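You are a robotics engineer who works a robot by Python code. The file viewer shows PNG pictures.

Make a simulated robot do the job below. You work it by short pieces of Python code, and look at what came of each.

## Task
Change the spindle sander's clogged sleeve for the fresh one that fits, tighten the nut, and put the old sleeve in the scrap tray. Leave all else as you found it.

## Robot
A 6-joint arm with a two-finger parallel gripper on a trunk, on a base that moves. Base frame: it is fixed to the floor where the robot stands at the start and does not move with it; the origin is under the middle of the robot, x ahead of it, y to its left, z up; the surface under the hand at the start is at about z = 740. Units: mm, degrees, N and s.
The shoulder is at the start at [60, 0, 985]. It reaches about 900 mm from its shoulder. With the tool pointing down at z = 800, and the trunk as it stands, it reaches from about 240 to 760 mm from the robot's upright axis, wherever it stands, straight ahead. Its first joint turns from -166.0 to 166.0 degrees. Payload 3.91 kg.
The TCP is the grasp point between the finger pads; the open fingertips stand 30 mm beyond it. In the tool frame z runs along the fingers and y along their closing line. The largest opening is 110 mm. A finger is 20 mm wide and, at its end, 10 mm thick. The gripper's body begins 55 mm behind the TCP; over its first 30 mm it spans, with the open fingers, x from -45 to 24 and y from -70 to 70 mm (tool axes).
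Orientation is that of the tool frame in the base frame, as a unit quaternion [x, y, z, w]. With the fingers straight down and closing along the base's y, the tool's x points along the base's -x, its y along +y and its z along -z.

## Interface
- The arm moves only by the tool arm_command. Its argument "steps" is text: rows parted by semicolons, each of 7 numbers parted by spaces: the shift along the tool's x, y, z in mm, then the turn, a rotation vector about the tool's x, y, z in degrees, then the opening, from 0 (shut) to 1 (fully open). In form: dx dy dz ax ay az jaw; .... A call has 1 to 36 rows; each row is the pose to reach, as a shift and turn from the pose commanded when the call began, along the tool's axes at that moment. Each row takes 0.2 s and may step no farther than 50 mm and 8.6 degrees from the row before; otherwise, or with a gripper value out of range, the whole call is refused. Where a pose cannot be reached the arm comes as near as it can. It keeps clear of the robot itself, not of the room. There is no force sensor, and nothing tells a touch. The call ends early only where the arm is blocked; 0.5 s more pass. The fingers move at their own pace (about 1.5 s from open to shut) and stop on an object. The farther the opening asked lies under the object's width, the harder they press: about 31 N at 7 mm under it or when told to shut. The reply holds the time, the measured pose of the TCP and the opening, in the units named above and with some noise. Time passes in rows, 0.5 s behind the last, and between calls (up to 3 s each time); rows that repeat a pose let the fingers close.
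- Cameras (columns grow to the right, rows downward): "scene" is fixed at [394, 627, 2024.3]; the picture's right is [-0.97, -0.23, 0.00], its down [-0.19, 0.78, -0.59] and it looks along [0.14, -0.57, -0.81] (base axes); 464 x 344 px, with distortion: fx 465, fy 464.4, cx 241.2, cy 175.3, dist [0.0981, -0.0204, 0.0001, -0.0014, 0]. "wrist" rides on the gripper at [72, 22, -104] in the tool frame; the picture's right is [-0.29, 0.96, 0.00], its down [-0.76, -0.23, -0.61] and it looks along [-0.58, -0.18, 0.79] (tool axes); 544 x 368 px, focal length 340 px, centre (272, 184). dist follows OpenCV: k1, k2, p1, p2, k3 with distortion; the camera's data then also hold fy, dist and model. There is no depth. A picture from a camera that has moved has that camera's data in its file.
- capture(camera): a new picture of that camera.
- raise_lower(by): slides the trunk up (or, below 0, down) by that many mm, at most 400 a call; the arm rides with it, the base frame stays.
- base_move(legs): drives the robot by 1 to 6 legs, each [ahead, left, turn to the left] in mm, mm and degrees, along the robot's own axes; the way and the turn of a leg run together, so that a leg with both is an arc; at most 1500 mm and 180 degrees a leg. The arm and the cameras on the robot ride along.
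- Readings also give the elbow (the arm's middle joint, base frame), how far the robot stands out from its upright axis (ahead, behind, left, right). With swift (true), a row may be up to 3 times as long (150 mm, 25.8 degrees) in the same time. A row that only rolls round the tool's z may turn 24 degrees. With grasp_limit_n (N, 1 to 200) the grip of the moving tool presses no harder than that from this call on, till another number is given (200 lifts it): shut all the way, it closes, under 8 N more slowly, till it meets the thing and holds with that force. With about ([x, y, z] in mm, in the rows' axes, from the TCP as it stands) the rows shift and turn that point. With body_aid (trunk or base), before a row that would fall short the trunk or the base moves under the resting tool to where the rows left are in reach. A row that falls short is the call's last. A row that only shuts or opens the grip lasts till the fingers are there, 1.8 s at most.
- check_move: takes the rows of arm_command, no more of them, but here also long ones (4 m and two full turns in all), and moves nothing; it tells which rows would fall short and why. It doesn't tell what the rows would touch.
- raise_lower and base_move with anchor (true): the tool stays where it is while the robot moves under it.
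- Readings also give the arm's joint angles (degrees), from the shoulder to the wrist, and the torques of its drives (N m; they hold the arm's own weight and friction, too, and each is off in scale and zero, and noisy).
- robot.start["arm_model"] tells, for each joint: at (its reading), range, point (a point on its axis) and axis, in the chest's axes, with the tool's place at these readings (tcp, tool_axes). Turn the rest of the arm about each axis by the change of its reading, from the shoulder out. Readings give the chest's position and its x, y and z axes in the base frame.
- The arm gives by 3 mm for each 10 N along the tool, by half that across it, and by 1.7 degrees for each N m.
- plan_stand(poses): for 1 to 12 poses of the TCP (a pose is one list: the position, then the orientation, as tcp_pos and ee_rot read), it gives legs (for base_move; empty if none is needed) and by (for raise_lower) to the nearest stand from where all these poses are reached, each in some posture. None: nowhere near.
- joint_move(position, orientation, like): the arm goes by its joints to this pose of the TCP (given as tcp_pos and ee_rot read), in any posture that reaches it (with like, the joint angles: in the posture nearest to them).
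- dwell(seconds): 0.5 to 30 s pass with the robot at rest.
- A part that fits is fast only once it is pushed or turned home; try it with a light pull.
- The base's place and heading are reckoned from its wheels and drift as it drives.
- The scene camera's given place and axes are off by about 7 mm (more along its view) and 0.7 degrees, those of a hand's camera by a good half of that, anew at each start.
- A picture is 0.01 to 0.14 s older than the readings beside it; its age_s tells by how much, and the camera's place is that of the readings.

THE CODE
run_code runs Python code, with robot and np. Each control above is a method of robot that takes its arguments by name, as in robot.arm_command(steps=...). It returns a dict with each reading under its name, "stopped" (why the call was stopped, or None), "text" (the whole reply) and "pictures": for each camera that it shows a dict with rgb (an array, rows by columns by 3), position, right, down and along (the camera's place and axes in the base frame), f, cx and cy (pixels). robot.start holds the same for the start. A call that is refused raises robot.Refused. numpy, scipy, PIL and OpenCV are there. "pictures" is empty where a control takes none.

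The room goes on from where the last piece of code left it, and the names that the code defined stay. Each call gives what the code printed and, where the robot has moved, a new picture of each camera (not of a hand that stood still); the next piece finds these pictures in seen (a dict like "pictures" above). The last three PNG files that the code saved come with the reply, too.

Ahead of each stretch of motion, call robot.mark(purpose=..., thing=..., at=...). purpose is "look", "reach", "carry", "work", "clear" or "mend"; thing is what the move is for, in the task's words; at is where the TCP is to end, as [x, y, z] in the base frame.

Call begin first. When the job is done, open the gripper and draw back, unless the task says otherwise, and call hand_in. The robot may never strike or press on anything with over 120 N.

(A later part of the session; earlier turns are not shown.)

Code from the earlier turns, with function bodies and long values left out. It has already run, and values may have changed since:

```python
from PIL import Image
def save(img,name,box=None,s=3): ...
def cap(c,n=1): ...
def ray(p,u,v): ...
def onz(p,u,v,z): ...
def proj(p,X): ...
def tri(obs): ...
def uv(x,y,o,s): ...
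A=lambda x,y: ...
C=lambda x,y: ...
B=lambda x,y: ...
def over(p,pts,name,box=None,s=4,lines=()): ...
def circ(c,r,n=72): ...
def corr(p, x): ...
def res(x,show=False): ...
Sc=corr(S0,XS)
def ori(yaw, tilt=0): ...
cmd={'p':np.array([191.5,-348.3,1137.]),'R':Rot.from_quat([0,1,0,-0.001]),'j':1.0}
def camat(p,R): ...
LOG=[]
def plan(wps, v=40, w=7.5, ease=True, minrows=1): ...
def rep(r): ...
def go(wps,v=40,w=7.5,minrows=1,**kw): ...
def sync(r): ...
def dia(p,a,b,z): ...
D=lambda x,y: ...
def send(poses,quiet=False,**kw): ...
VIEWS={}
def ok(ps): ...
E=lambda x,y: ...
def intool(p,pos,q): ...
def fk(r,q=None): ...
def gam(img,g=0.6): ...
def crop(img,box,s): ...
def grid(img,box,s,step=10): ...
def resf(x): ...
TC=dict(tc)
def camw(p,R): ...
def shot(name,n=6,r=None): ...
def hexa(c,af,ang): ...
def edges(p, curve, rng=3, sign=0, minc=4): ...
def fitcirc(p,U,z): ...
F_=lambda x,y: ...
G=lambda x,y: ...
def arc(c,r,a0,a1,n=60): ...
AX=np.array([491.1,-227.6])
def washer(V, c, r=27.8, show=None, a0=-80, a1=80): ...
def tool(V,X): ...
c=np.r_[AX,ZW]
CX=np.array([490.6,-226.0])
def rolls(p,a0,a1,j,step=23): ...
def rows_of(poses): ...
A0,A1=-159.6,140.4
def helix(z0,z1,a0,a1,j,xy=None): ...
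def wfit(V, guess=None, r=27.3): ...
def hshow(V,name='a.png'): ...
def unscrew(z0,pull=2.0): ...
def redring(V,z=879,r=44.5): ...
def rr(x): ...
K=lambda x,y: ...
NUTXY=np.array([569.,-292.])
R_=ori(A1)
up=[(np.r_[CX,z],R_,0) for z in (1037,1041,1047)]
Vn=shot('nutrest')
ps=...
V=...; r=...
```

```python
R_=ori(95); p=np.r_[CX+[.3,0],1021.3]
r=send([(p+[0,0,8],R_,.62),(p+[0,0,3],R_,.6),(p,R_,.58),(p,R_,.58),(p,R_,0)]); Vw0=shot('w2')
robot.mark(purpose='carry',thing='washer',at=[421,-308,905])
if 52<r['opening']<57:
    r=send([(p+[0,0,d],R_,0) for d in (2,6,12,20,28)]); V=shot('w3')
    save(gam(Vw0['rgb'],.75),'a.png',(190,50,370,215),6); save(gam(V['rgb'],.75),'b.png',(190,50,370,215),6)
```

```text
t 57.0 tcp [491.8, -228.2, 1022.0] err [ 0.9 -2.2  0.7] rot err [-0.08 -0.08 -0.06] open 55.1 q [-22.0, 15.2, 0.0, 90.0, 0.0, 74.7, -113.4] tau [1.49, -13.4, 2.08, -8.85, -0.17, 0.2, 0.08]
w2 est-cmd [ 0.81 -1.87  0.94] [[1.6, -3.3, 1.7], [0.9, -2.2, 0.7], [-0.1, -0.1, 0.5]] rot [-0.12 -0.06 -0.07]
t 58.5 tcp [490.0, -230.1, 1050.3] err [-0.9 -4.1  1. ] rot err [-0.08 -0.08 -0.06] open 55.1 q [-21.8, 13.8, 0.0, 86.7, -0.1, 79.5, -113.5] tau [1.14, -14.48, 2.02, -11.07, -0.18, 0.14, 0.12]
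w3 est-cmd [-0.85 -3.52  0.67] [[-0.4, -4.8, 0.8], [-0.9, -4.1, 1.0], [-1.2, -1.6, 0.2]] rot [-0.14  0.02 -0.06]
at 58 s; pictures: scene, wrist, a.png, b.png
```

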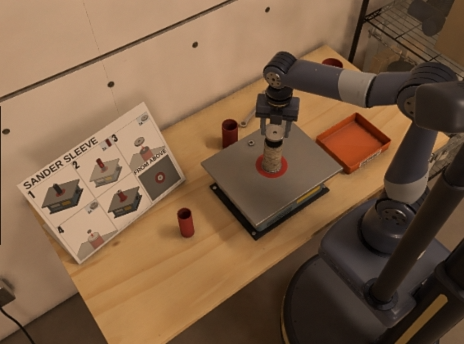

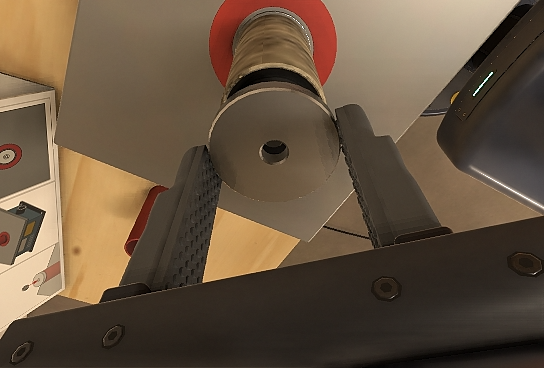

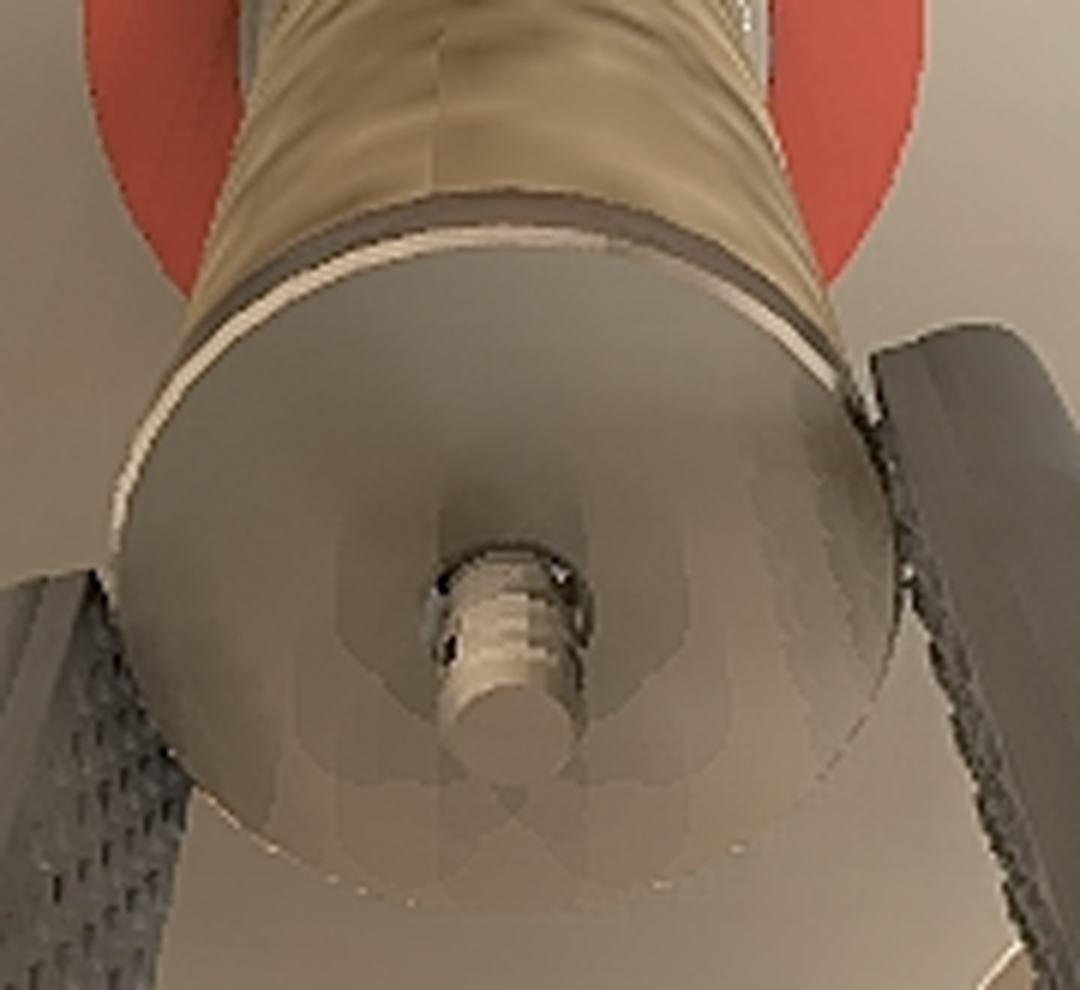

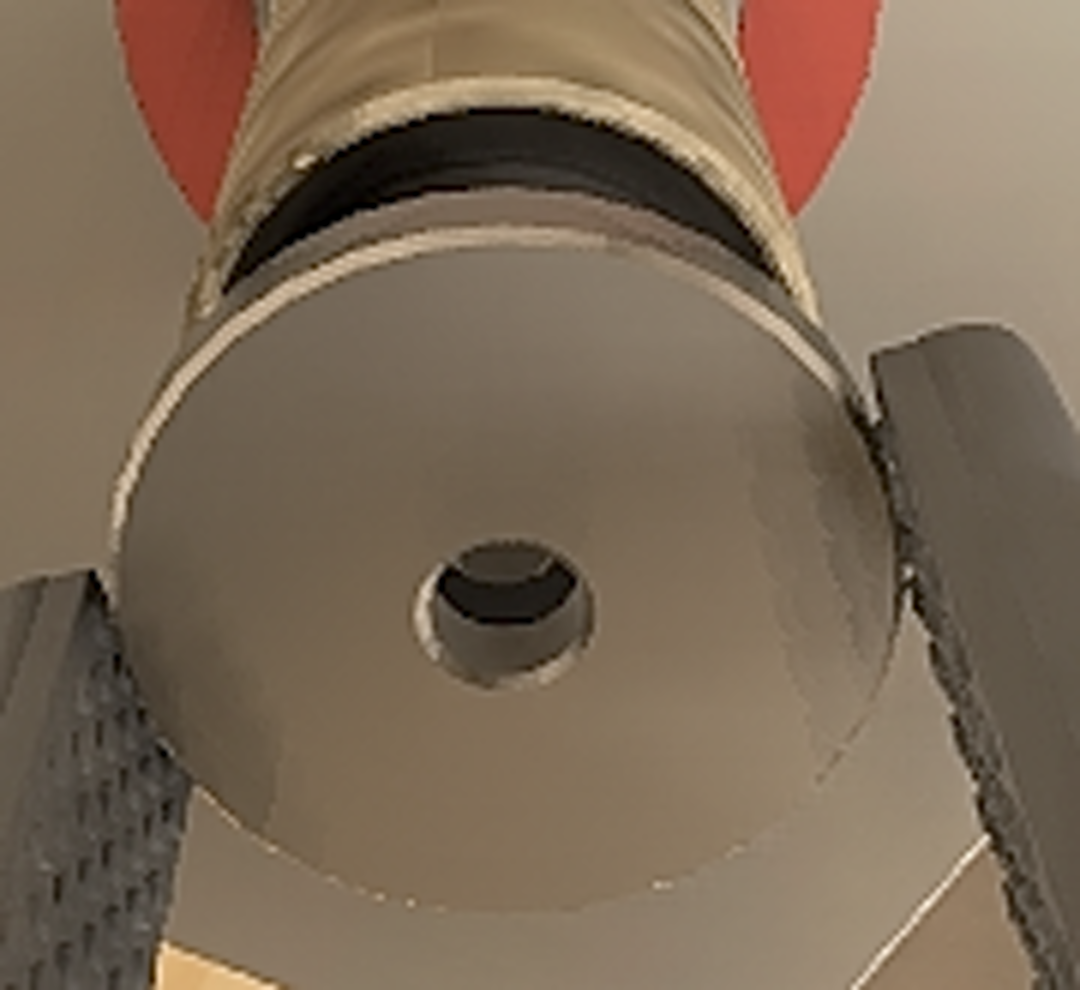

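```python
WXY=np.array([419.5,-309.5]); R_=ori(50)
ps=plan([([*(CX+[-25,-29]),1054],ori(80),0),([*(WXY+[6,7]),1020],ori(56),0),([*WXY,975],R_,0),([*WXY,917],R_,0)],v=32)
ps+=[(np.r_[WXY,z],R_,0) for z in (910.5,906.5,905)]
if ok(ps):
    r=send(ps); V=shot('wdown'); save(gam(V['rgb'],.75),'a.png',(190,50,370,215),6)
```

```text
t 61.1 tcp [419.7, -313.1, 906.7] err [ 0.2 -3.6  1.7] rot err [-0.26  0.01  0.05] open 55.1 q [-5.4, 21.3, 0.0, 105.0, -0.1, 53.6, -84.9] tau [0.81, -12.12, 2.05, -7.03, -0.05, 0.1, 0.08]
wdown est-cmd [-0.03 -2.47  1.81] [[-0.4, -2.6, 1.9], [0.2, -3.6, 1.7], [0.1, -1.2, 1.8]] rot [-0.22  0.04  0.02]
at 61 s; pictures: scene, wrist, a.png
```

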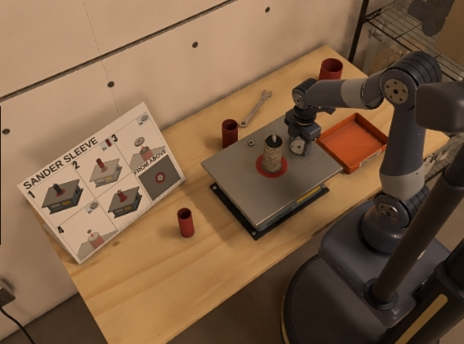

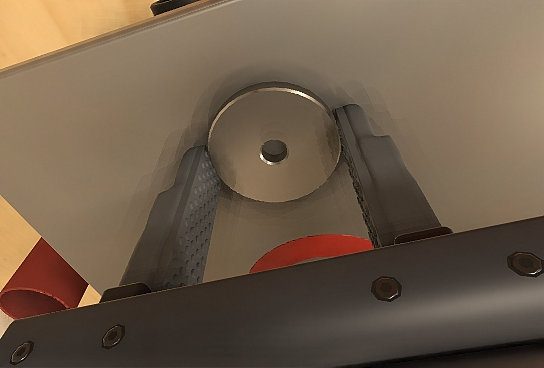

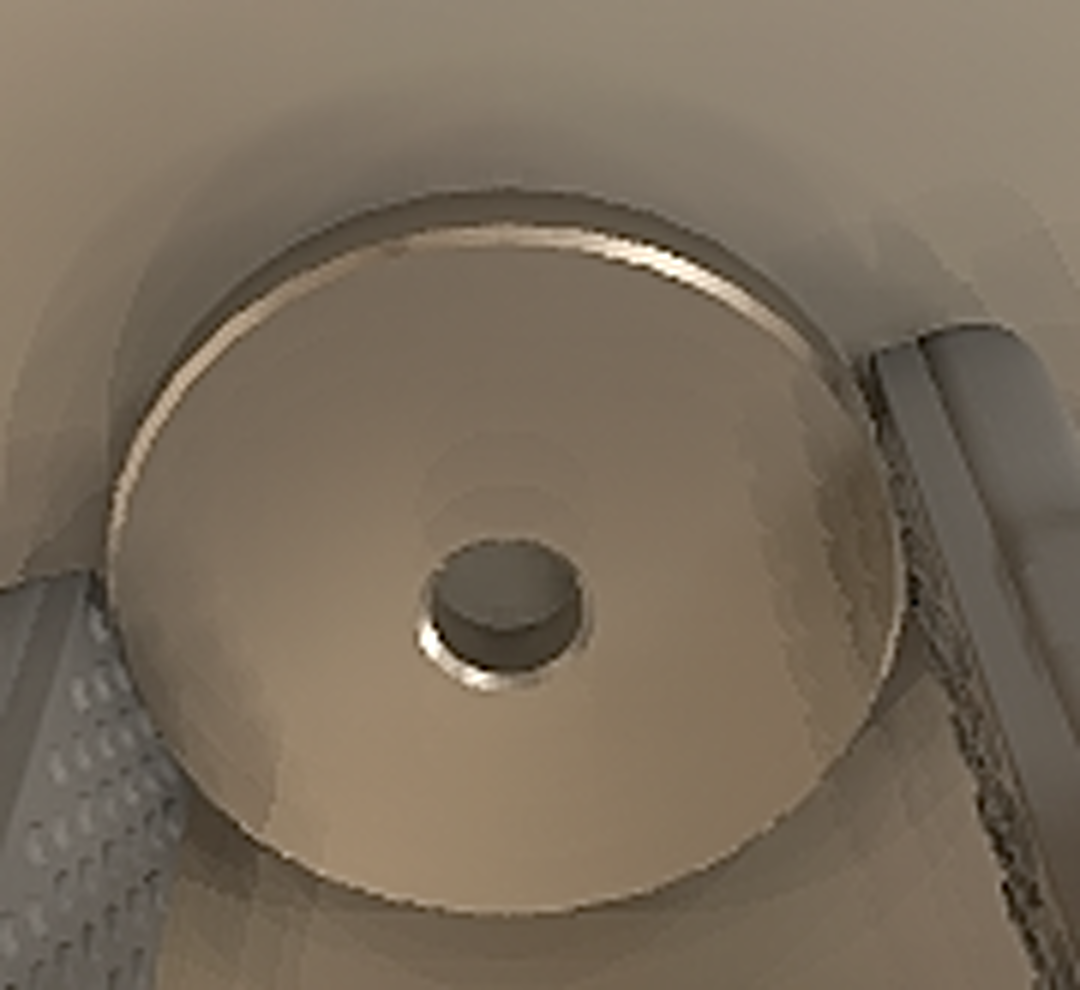

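```python
robot.mark(purpose='clear',thing='washer',at=[*WXY,965])
r=send([(np.r_[WXY,905.6],R_,0.63)],quiet=True); Vwr=shot('wrest')
robot.mark(purpose='reach',thing='old sleeve',at=[*CX,985])
ps=plan([([*WXY,965],R_,0.66),([*(WXY+[8,9]),1032],ori(40),0.68),([*(CX+[-20,-22]),1062],ori(18),0.68),([*CX,1040],ori(8),0.68)],v=36)
if ok(ps):
    r=send(ps); V=shot('s1')
    over(V,[],'a.png',(195,30,365,205),6,lines=[circ(c-[0,0,6],27),circ(c+[0,0,14.4],4)])
```

```text
wrest est-cmd [-0.05 -1.88 -0.39] [[0.1, -3.8, -0.1], [0.2, -1.1, -0.5], [-0.5, -0.7, -0.5]] rot [-0.13  0.12  0.  ]
t 64.1 tcp [490.8, -227.4, 1039.9] err [ 0.2 -1.4 -0.1] rot err [0.1  0.24 0.15] open 74.9 q [-22.0, 14.4, 0.0, 87.7, 0.0, 78.1, -26.5] tau [1.53, -13.15, 2.0, -10.36, -0.21, 0.15, 0.07]
s1 est-cmd [ 0.21 -1.38 -0.17] [[0.6, -2.8, -0.2], [0.2, -1.4, -0.1], [-0.2, 0.1, -0.2]] rot [0.03 0.26 0.1 ]
at 64 s; pictures: scene, wrist, a.png
```

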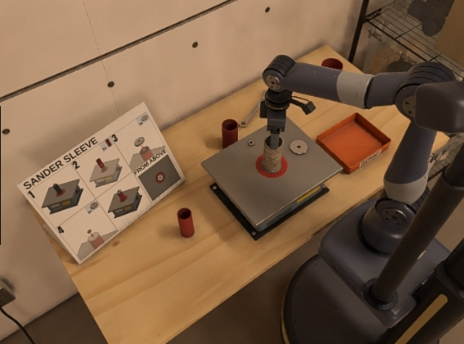

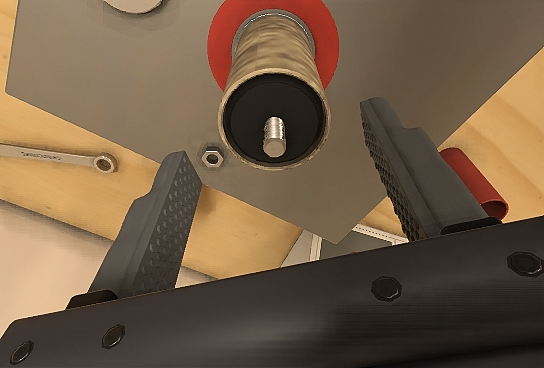

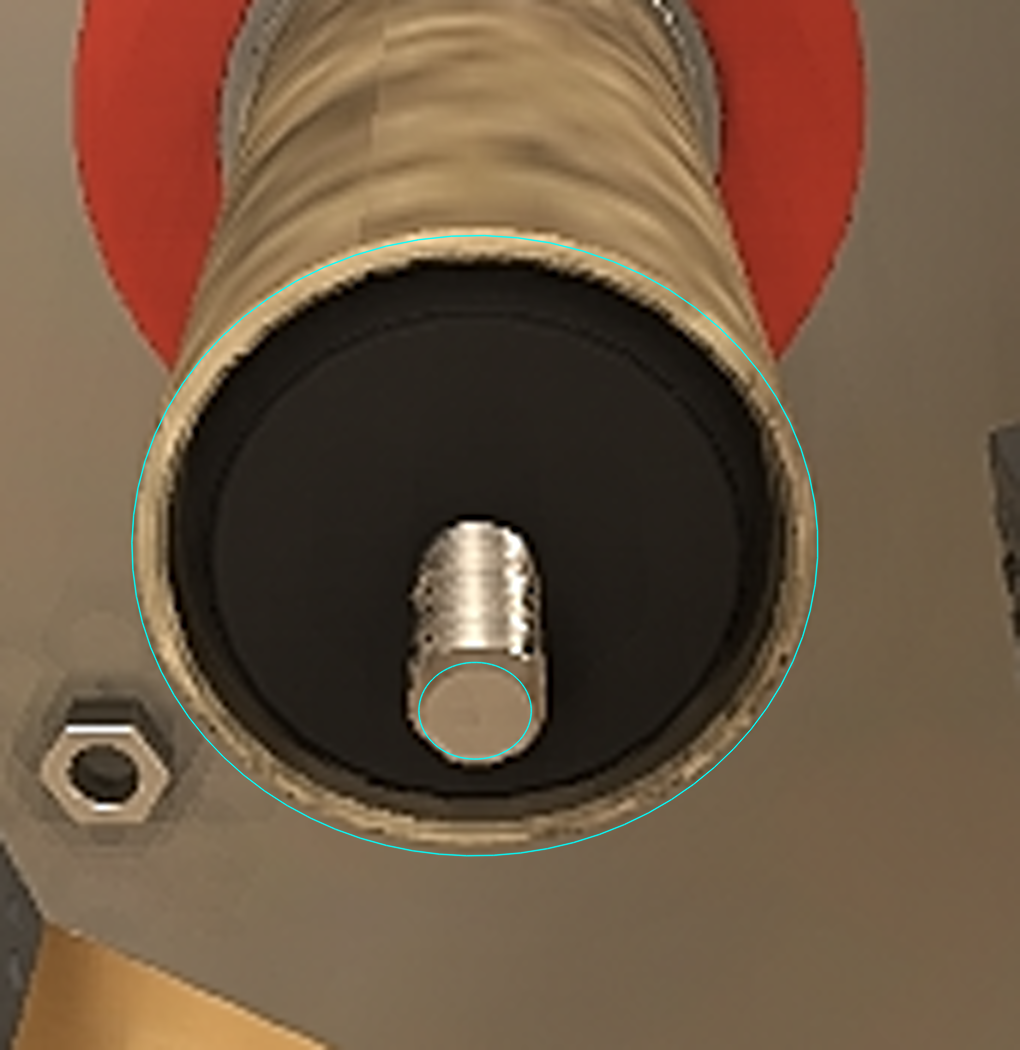

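```python
R_=ori(8); p=np.r_[CX+[.2,-.3],984.]
ps=plan([(p,R_,0.6)],v=20)+[(p,R_,0.6),(p,R_,0)]
r=send(ps); Vs0=shot('s2')
robot.mark(purpose='work',thing='old sleeve',at=[*CX,1135])
r=send([(p+[0,0,d],R_,0) for d in (3,8,15)]); V=shot('s3')
```

```text
t 66.1 tcp [492.4, -228.1, 983.6] err [ 1.6 -1.8 -0.4] rot err [ 0.12 -0.11  0.14] open 54.0 q [-21.8, 17.7, 0.0, 93.8, 0.2, 68.4, -26.7] tau [1.36, -14.74, 2.04, -9.29, -0.18, 0.07, 0.1]
s2 est-cmd [ 0.78 -2.19 -0.05] [[0.3, -4.1, -0.2], [1.6, -1.8, -0.4], [0.5, -0.6, 0.4]] rot [ 0.08 -0.05  0.07]
t 67.1 tcp [490.6, -228.8, 999.3] err [-0.2 -2.5  0.3] rot err [ 0.12 -0.11  0.14] open 54.0 q [-21.7, 16.6, 0.0, 92.4, 0.2, 71.0, -26.8] tau [1.78, -14.24, 2.23, -9.83, -0.18, 0.13, 0.06]
s3 est-cmd [-0.44 -2.63  0.46] [[-0.5, -4.4, 0.9], [-0.2, -2.5, 0.3], [-0.6, -1.0, 0.2]] rot [0.13 0.01 0.08]
at 67 s; pictures: scene, wrist
```

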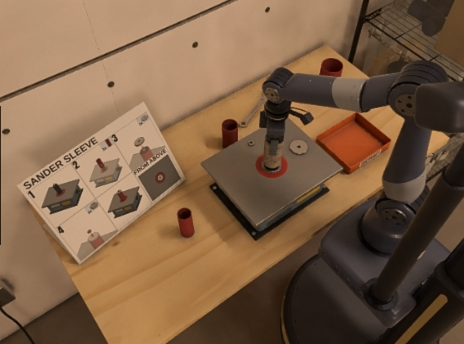

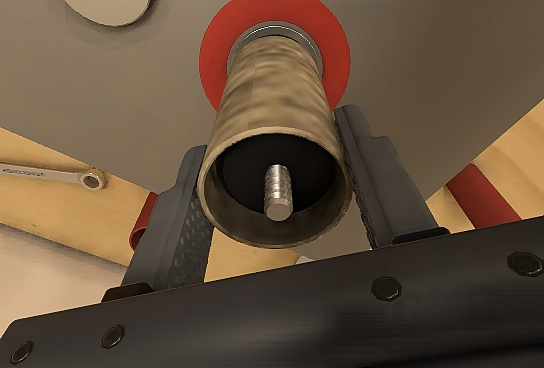

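```python
OXY=np.array([440.,-580.])
ps=plan([([*(CX+[.4,0]),1132],R_,0)],v=24)
r=send(ps); Vd=shot('s4')
robot.mark(purpose='carry',thing='old sleeve',at=[*OXY,842])
print('ring',tri([(VIEWS['n1'],237.3,205.5),(VIEWS['s1'],104,164),(VIEWS['s3'],92,181.5)]))
ps=plan([([482,-290,1136],ori(0),0),([452,-490,1060],ori(-20),0),([*OXY,950],ori(-30),0),([*OXY,858],ori(-30),0)],v=42)
ps+=[(np.r_[OXY,z],ori(-30),0) for z in (850,845)]
if ok(ps):
    r=send(ps); V=shot('s5'); save(Vd['rgb'],'a.png',None,2)
```

```text
t 68.7 tcp [491.1, -228.6, 1131.6] err [ 0.1 -2.6 -0.4] rot err [ 0.12 -0.11  0.14] open 54.0 q [-21.8, 12.0, 0.0, 74.5, 0.2, 93.5, -26.6] tau [1.24, -12.89, 2.13, -10.45, -0.14, 0.13, 0.09]
s4 est-cmd [ 0.19 -1.75  0.43] [[0.6, -2.0, 1.3], [0.1, -2.6, -0.4], [-0.2, -0.7, 0.4]] rot [0.14 0.01 0.03]
ring (array([ 632.19, -476.33,  768.15]), [np.float64(0.8), np.float64(0.55), np.float64(0.26)])
t 72.4 tcp [440.1, -580.8, 845.8] err [ 0.1 -0.8  0.8] rot err [ 0.17  0.19 -0.02] open 54.0 q [16.3, 54.4, 0.0, 60.8, 0.0, 65.1, -26.6] tau [2.17, -23.36, 2.32, -8.45, -0.06, -0.18, 0.02]
s5 est-cmd [ 0.22 -1.43  1.23] [[-0.2, -2.8, 1.6], [0.1, -0.8, 0.8], [0.8, -0.7, 1.3]] rot [ 0.24  0.2  -0.04]
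at 72 s; pictures: scene, wrist, a.png
```

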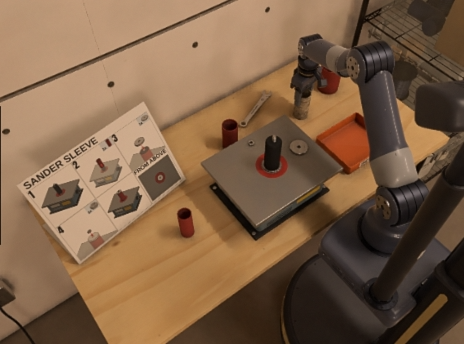

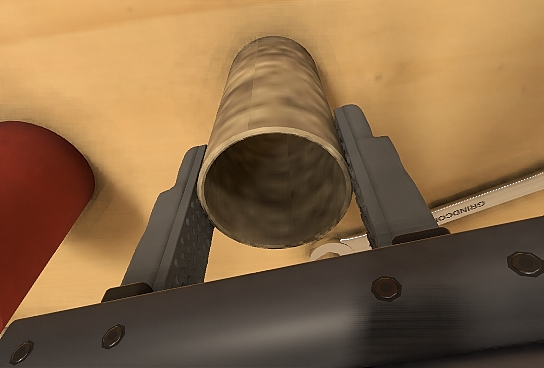

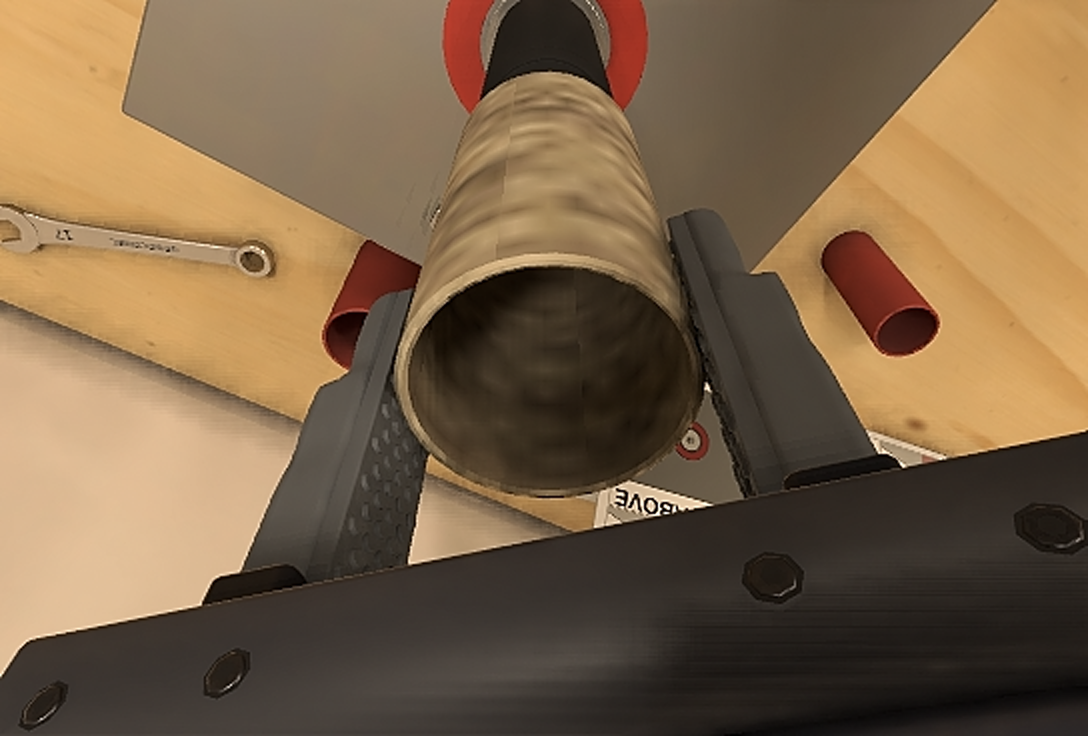

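```python
free=[robot.start,LOG[0],LOG[1]]+[VIEWS[n]['r'] for n in ('n1','n2','n3','nutdown','w1','s1','s4','wrest','nutrest')]
def feat(r):
    q=np.radians(r['joint angles']); return np.array([1,np.sin(q[1]),np.sin(q[1]+q[3]),np.cos(q[1]+q[3])])
Fm=np.array([feat(r) for r in free]); 
def ridge(F,y,x0,l): return x0+np.linalg.solve(F.T@F+np.diag(l),F.T@(y-F@x0))
k2=ridge(Fm,np.array([r['joint torques'][1] for r in free]),np.array([0,-22,-10.5,0]),[.001,.001,.3,.1]); k4=ridge(Fm,np.array([r['joint torques'][3] for r in free]),np.array([0,0,-10.5,0]),[.001,100,.3,.1])
def fz(r):
    P_,_,ax,pt=fk(r); out=[]
    for i,k in((1,k2),(3,k4)):
        lever=np.cross(ax[i],P_-pt[i])[2]/1000; out.append(-(r['joint torques'][i]-feat(r)@k)/lever)
    return np.round(out,1)
print([fz(r).tolist() for r in free])
for n in ('u2','u4','u5','nutdown2','wdown','s5'): print(n,fz(VIEWS[n]['r']))
tcv=dict(TC,rgb=VIEWS['s5']['rgb'])
over(tcv,[],'a.png',(180,20,370,260),4,lines=[circ([0,0,-13.5],27),circ([0,0,99],27)])
print('mid',tri([(VIEWS['n1'],296,221.5),(Sc,*A(280,312))]),onz(VIEWS['n1'],296,221.5,860))
print('ring',tri([(VIEWS['n1'],237.3,205.5),(VIEWS['s4'],126,130.5),(VIEWS['s1'],104,164),(VIEWS['s3'],92,181.5)]))
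```

```text
[[-1.1, -0.1], [0.2, -0.6], [0.8, -0.6], [1.2, -0.5], [0.5, -0.4], [1.1, -0.7], [-0.5, -1.3], [-2.4, 1.7], [0.8, -0.4], [-0.5, 0.7], [-1.8, 0.8], [1.6, 2.0]]
u2 [-5.4 -8.7]
u4 [ -9.5 -10.1]
u5 [0.8 1.2]
nutdown2 [2.4 2.9]
wdown [6.4 4. ]
s5 [4.  2.7]
mid (array([ 662.6 , -380.65,  855.03]), [np.float64(0.23), np.float64(0.23)]) [ 658.78 -377.27  860.  ]
ring (array([ 638.7 , -484.79,  756.94]), [np.float64(1.36), np.float64(0.7), np.float64(0.28), np.float64(0.7)])
at 72 s; pictures: a.png
```

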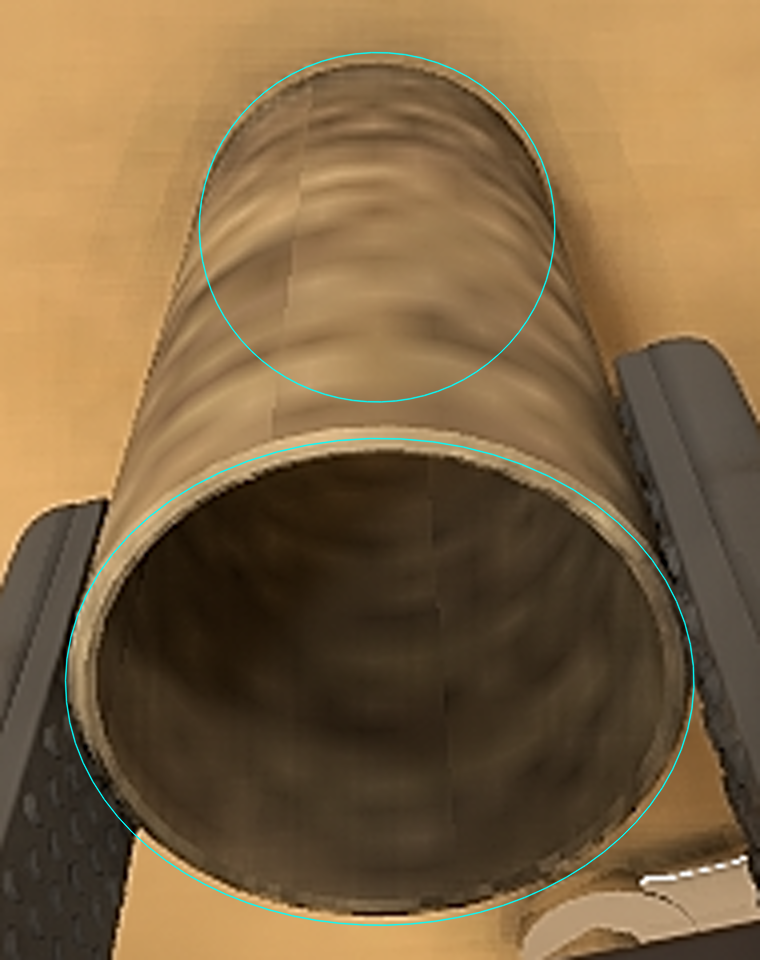

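```python
robot.mark(purpose='clear',thing='old sleeve',at=[*OXY,905])
R_=ori(-30)
r=send([(np.r_[OXY,844.5],R_,0),(np.r_[OXY,844.5],R_,0.66)]); Vo=shot('orest')
FXY=np.array([660.5,-377.])
robot.mark(purpose='reach',thing='fresh sleeve',at=[*FXY,845])
ps=plan([([*OXY,897],R_,0.68),([490,-540,935],ori(-27),0.7),([610,-425,935],ori(-22),0.7),([*FXY,902],ori(-20),0.7)],v=38)
if ok(ps):
    r=send(ps); V=shot('f1')
    over(V,[],'a.png',(195,30,365,205),6,lines=[circ([660,-378.5,858],27)])
```

```text
t 73.8 tcp [439.0, -581.9, 844.2] err [-1.  -1.9 -0.3] rot err [ 0.28  0.16 -0.02] open 72.5 q [16.3, 54.3, 0.0, 61.1, 0.0, 64.8, -26.6] tau [1.57, -27.54, 2.24, -8.91, -0.15, 0.07, 0.07]
orest est-cmd [-0.45 -1.64  0.23] [[-1.0, -2.6, 0.1], [-1.0, -1.9, -0.3], [0.6, -0.4, 0.9]] rot [ 0.25  0.21 -0.05]
t 77.2 tcp [661.3, -378.8, 901.6] err [ 0.8 -1.8 -0.4] rot err [-0.13 -0.09 -0.04] open 76.6 q [-13.4, 54.7, 0.0, 49.6, -0.1, 75.5, -6.9] tau [1.13, -27.47, 2.05, -9.99, -0.13, 0.15, 0.12]
f1 est-cmd [ 0.96 -2.13 -0.57] [[0.9, -3.2, -0.3], [0.8, -1.8, -0.4], [1.1, -1.4, -1.0]] rot [-0.14 -0.01 -0.03]
at 77 s; pictures: scene, wrist, a.png
```

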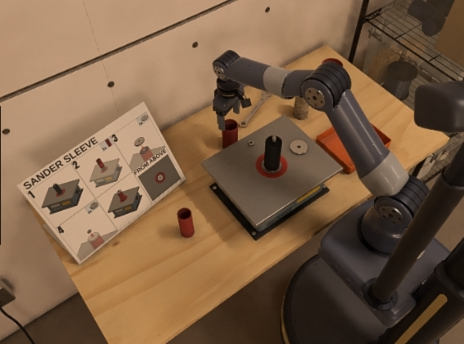

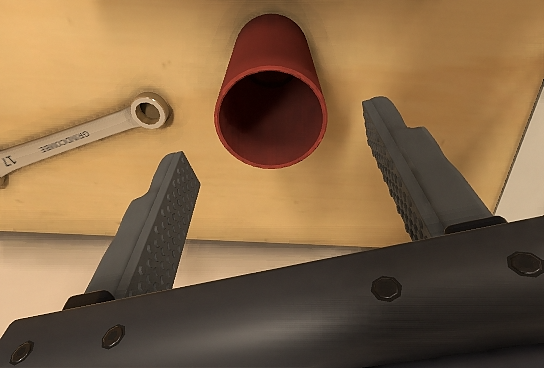

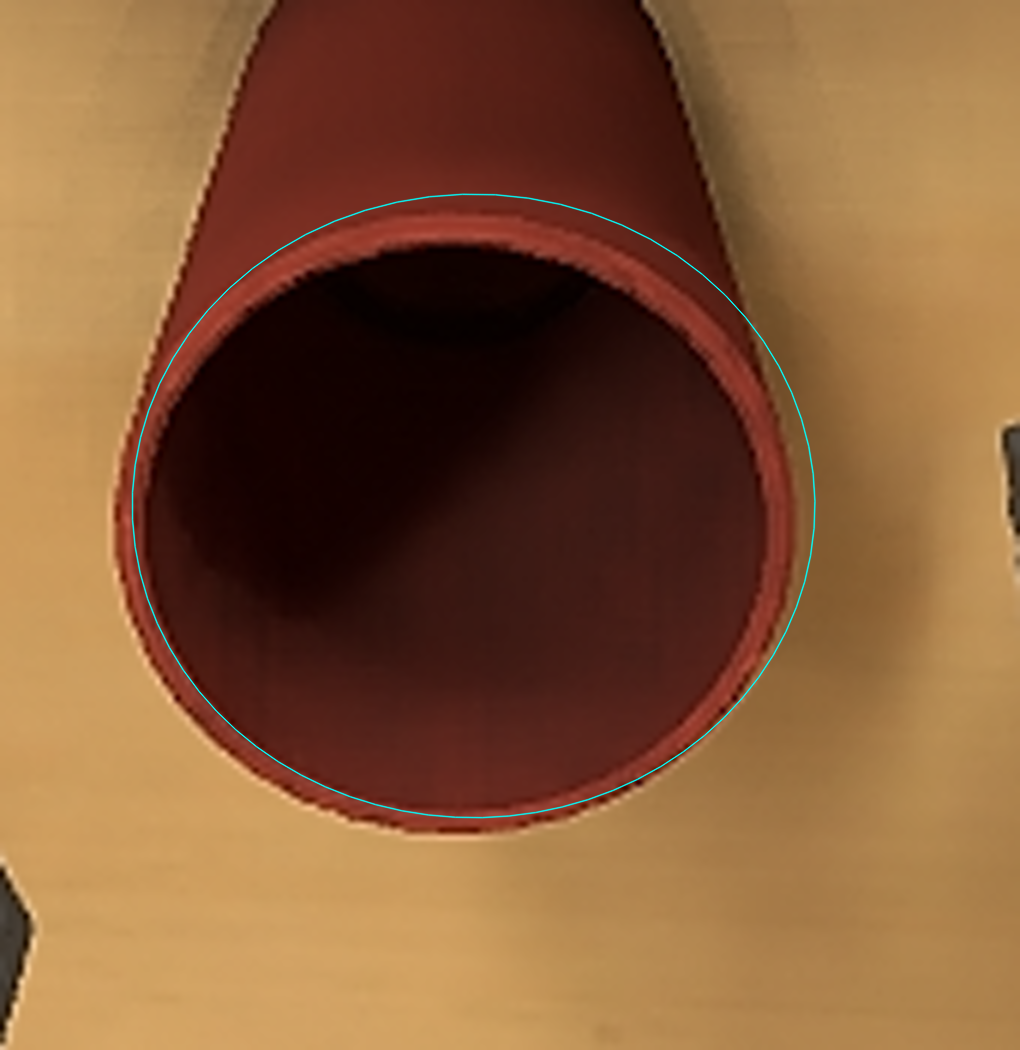

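```python
V=VIEWS['f1']; L_=lambda x,y:uv(x,y,(195,30),6)
U=np.array([L_(*q) for q in [(455,212),(114,530),(796,520),(455,835),(200,740),(700,750),(230,292),(690,300)]])
x,_=fitcirc(V,U,858); U=edges(V,arc([*x[:2],858],x[2],-140,80),rng=1.5); print(x,fitcirc(V,U,858),fitcirc(V,U,856))
x,_=fitcirc(V,U,858)
off=V['P']-V['cmd'][0]; FX=x[:2]-off[:2]; print(FX)
R_=ori(-20); p=np.r_[FX,845.]
ps=plan([(np.r_[FX,880],R_,0.64),(p,R_,0.6)],v=20)+[(p,R_,0.6),(p,R_,0)]
r=send(ps); V=shot('f2')
over(dict(TC,rgb=V['rgb']),[],'a.png',(180,20,370,260),4,lines=[circ([0,0,-12],27),circ([0,0,99],27)])
save(VIEWS['f1']['rgb'],'b.png',(0,75,190,200),6)
```

```text
[ 660.64 -380.71   27.32] (array([ 660.46, -380.63,   27.12]), np.float64(0.07242702061866169)) (array([ 661.28, -381.26,   27.48]), np.float64(0.07344421975574633))
[ 659.5  -378.49]
t 79.9 tcp [659.9, -380.2, 844.4] err [ 0.4  -1.71 -0.6 ] rot err [ 0.    0.   -0.04] open 53.9 q [-13.2, 58.7, 0.0, 52.4, 0.0, 68.9, -7.2] tau [1.98, -28.94, 2.1, -9.77, -0.08, 0.17, 0.03]
f2 est-cmd [ 0.77 -1.85 -0.93] [[1.1, -2.6, -1.1], [0.4, -1.7, -0.6], [0.8, -1.2, -1.1]] rot [0.04 0.07 0.01]
at 80 s; pictures: scene, wrist, a.png, b.png
```

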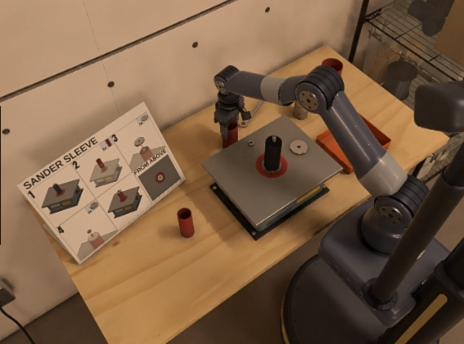

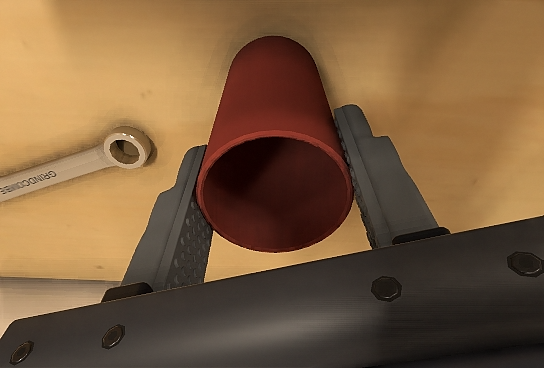

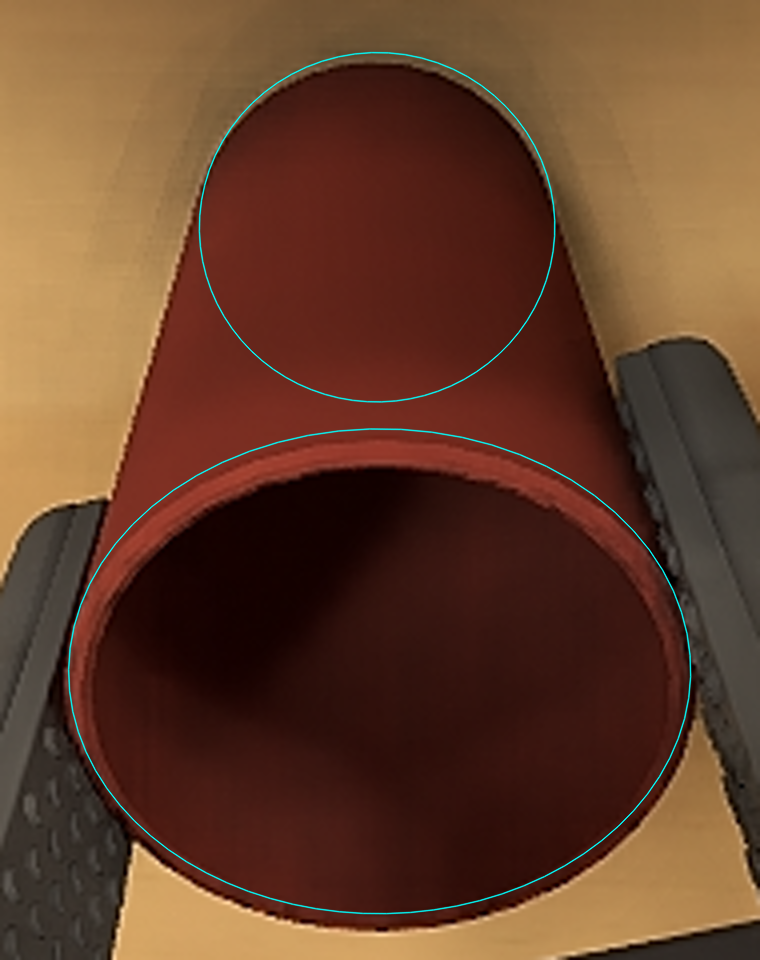

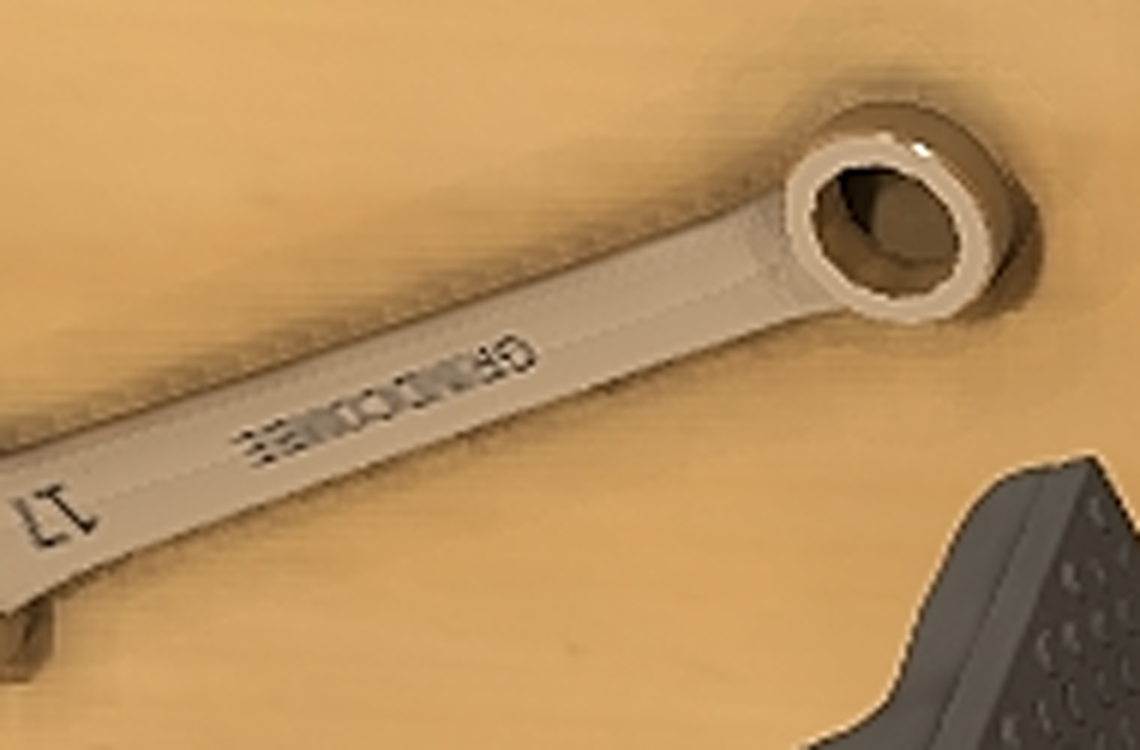

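```python
robot.mark(purpose='carry',thing='fresh sleeve',at=[*CX,984])
SX=CX+[.3,-.1]; R_=ori(8)
ps=plan([([*FX,930],ori(-20),0),([640,-360,1040],ori(-14),0),([560,-288,1132],ori(-2),0),([*(SX+[8,-7]),1140],ori(7),0),([*SX,1128],R_,0),([*SX,1103],R_,0)],v=38)
if ok(ps):
    r=send(ps); V=shot('f3')
    over(V,[],'a.png',(200,0,350,130),7,lines=[circ([*AX,998],25.3),circ([*AX,888],25.3)])
```

```text
t 83.7 tcp [492.4, -227.2, 1102.9] err [ 1.5 -1.1 -0.1] rot err [-0.02  0.34  0.02] open 53.9 q [-22.0, 12.3, 0.0, 79.0, 0.0, 88.8, -26.3] tau [1.93, -12.96, 2.23, -10.97, -0.13, 0.1, 0.04]
f3 est-cmd [ 0.23 -1.52  0.43] [[-1.5, -2.6, 1.2], [1.5, -1.1, -0.1], [0.7, -0.9, 0.2]] rot [-0.02  0.24 -0.08]
at 84 s; pictures: scene, wrist, a.png
```

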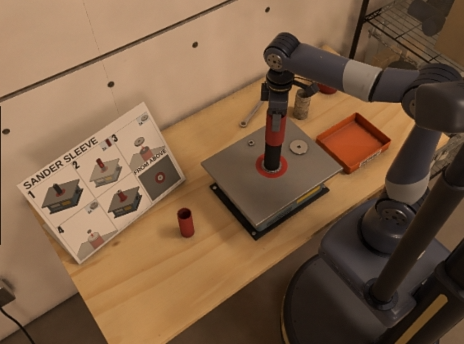

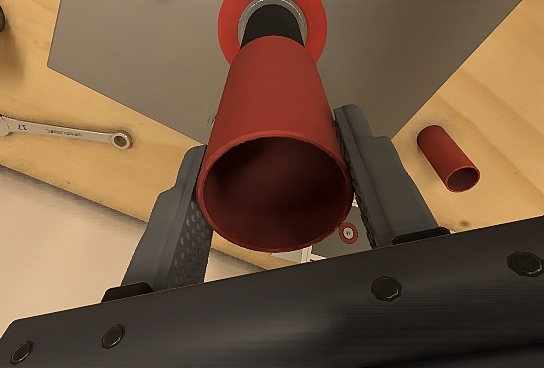

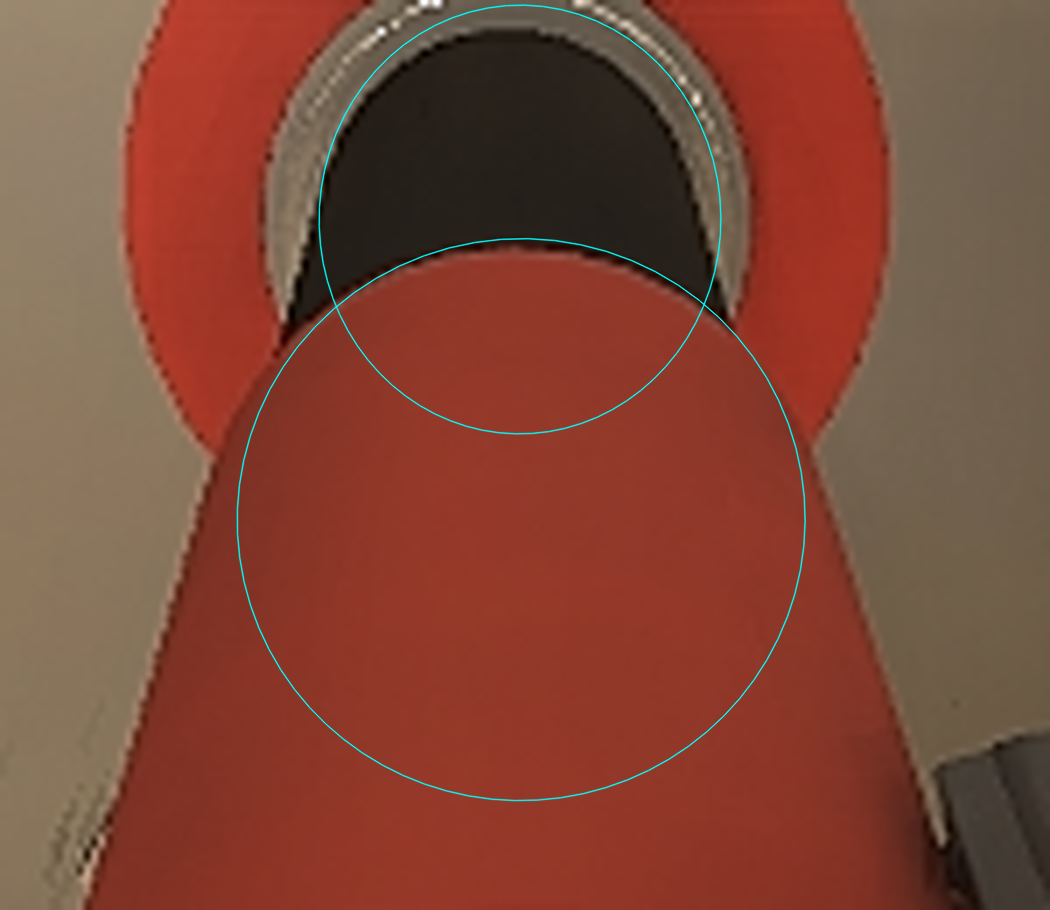

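```python
def axis_off(V,z=887,show=False):
    U=redring(V,z,48.3); x,e=fitcirc(V,U,z)
    return x,tool(V,[*x[:2],998]),len(U)
for n in ('s2','s3','s4','f3'): print(n,axis_off(VIEWS[n]))
robot.mark(purpose='work',thing='fresh sleeve',at=[*SX,983])
r=send([(np.r_[SX,z],R_,0) for z in (1099,1096,1093,1090,1086)]); V=shot('f4'); print(fz(r))
```

```text
s2 (array([ 490.67, -228.1 ,   48.  ]), array([  0.83,   0.53, -14.05]), 82)
s3 (array([ 490.46, -228.4 ,   48.15]), array([-0.18,  0.5 ,  1.46]), 83)
s4 (array([ 491.61, -228.45,   48.53]), array([ -0.3 ,  -1.09, 134.43]), 59)
f3 (array([ 491.75, -229.37,   48.37]), array([ -0.82,  -1.84, 105.43]), 66)
t 85.0 tcp [490.6, -227.1, 1086.9] err [-0.3 -1.   0.9] rot err [ 0.    0.   -0.09] open 53.9 q [-21.9, 12.6, 0.0, 81.7, 0.0, 85.7, -26.5] tau [1.05, -12.51, 2.13, -10.88, -0.2, 0.19, 0.1]
f4 est-cmd [-0.69 -1.81  0.62] [[-0.4, -3.4, 1.3], [-0.3, -1.0, 0.9], [-1.4, -1.0, -0.4]] rot [-0.02  0.07 -0.07]
[ 1.1 -1. ]
at 85 s; pictures: scene, wrist
```

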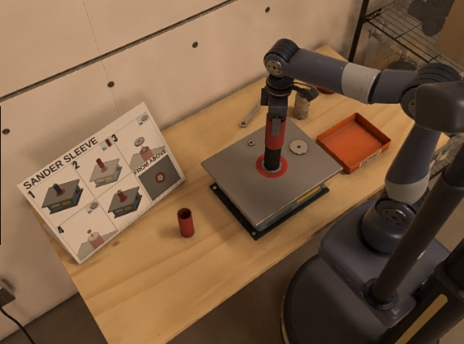

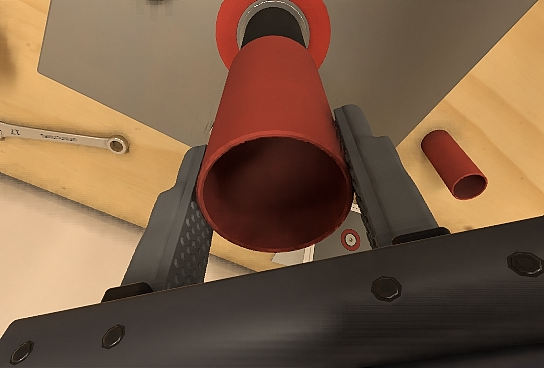

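```python
ps=plan([([*SX,992],R_,0)],v=16)+[(np.r_[SX,z],R_,0) for z in (987,983,980)]
r=send(ps); V=shot('f5'); print(fz(r))
Image.fromarray(np.hstack([crop(VIEWS['s2']['rgb'],(190,0,360,255),3),crop(V['rgb'],(190,0,360,255),3)])).save('a.png')
```

```text
t 87.1 tcp [491.0, -227.9, 980.8] err [ 0.1 -1.8  0.8] rot err [ 0.01 -0.11  0.02] open 53.9 q [-21.9, 17.8, 0.0, 94.2, 0.1, 67.8, -26.5] tau [2.13, -12.92, 2.08, -7.79, -0.15, 0.11, 0.04]
f5 est-cmd [-0.47 -1.56  1.62] [[-0.7, -1.9, 2.7], [0.1, -1.8, 0.8], [-0.8, -1.0, 1.3]] rot [ 0.02 -0.12 -0.02]
[3.6 5.8]
at 87 s; pictures: scene, wrist, a.png
```

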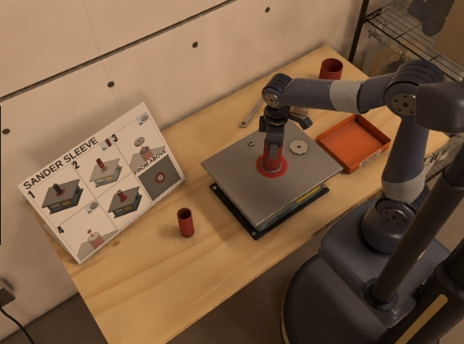

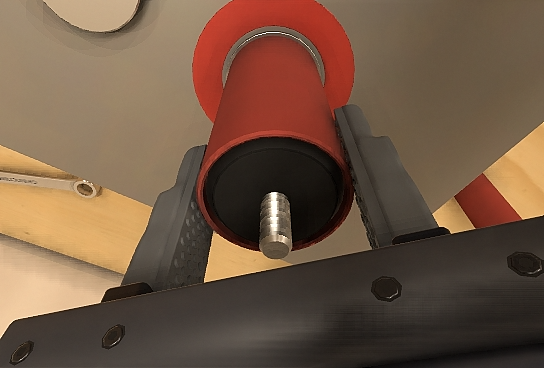

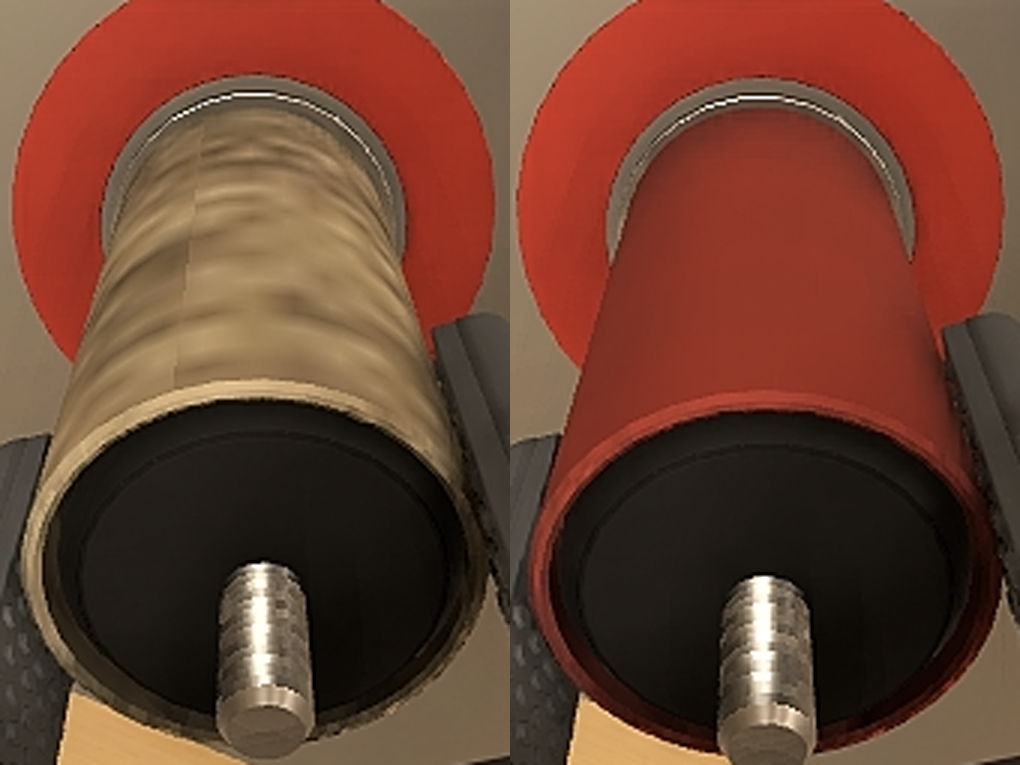

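```python
robot.mark(purpose='clear',thing='fresh sleeve',at=[*SX,1045])
r=send([(np.r_[SX,981.],R_,0.64)],quiet=True)
robot.mark(purpose='reach',thing='washer',at=[*WXY,907])
R_=ori(50)
ps=plan([([*SX,1040],ori(8),0.66),([*(CX+[-22,-25]),1062],ori(22),0.66),([*(WXY+[6,7]),1025],ori(44),0.66),([*WXY,975],R_,0.66),([*WXY,918],R_,0.63)],v=36)
ps+=[(np.r_[WXY,z],R_,.61) for z in (911,907,907)]
if ok(ps):
    r=send(ps); V=shot('w4'); print(fz(r))
    Image.fromarray(np.hstack([crop(VIEWS['wdown']['rgb'],(190,60,360,220),4),crop(V['rgb'],(190,60,360,220),4)])).save('a.png')
```

```text
t 90.8 tcp [420.3, -313.0, 907.9] err [ 0.8 -3.5  0.9] rot err [0.06 0.15 0.05] open 67.5 q [-5.3, 21.3, 0.0, 104.7, 0.1, 54.0, -85.1] tau [1.32, -14.65, 2.02, -8.53, -0.19, 0.13, 0.11]
w4 est-cmd [ 0.36 -3.86  0.77] [[0.1, -5.6, 1.1], [0.8, -3.5, 0.9], [0.2, -2.4, 0.3]] rot [0.03 0.08 0.  ]
[-0.6 -1.8]
at 91 s; pictures: scene, wrist, a.png
```

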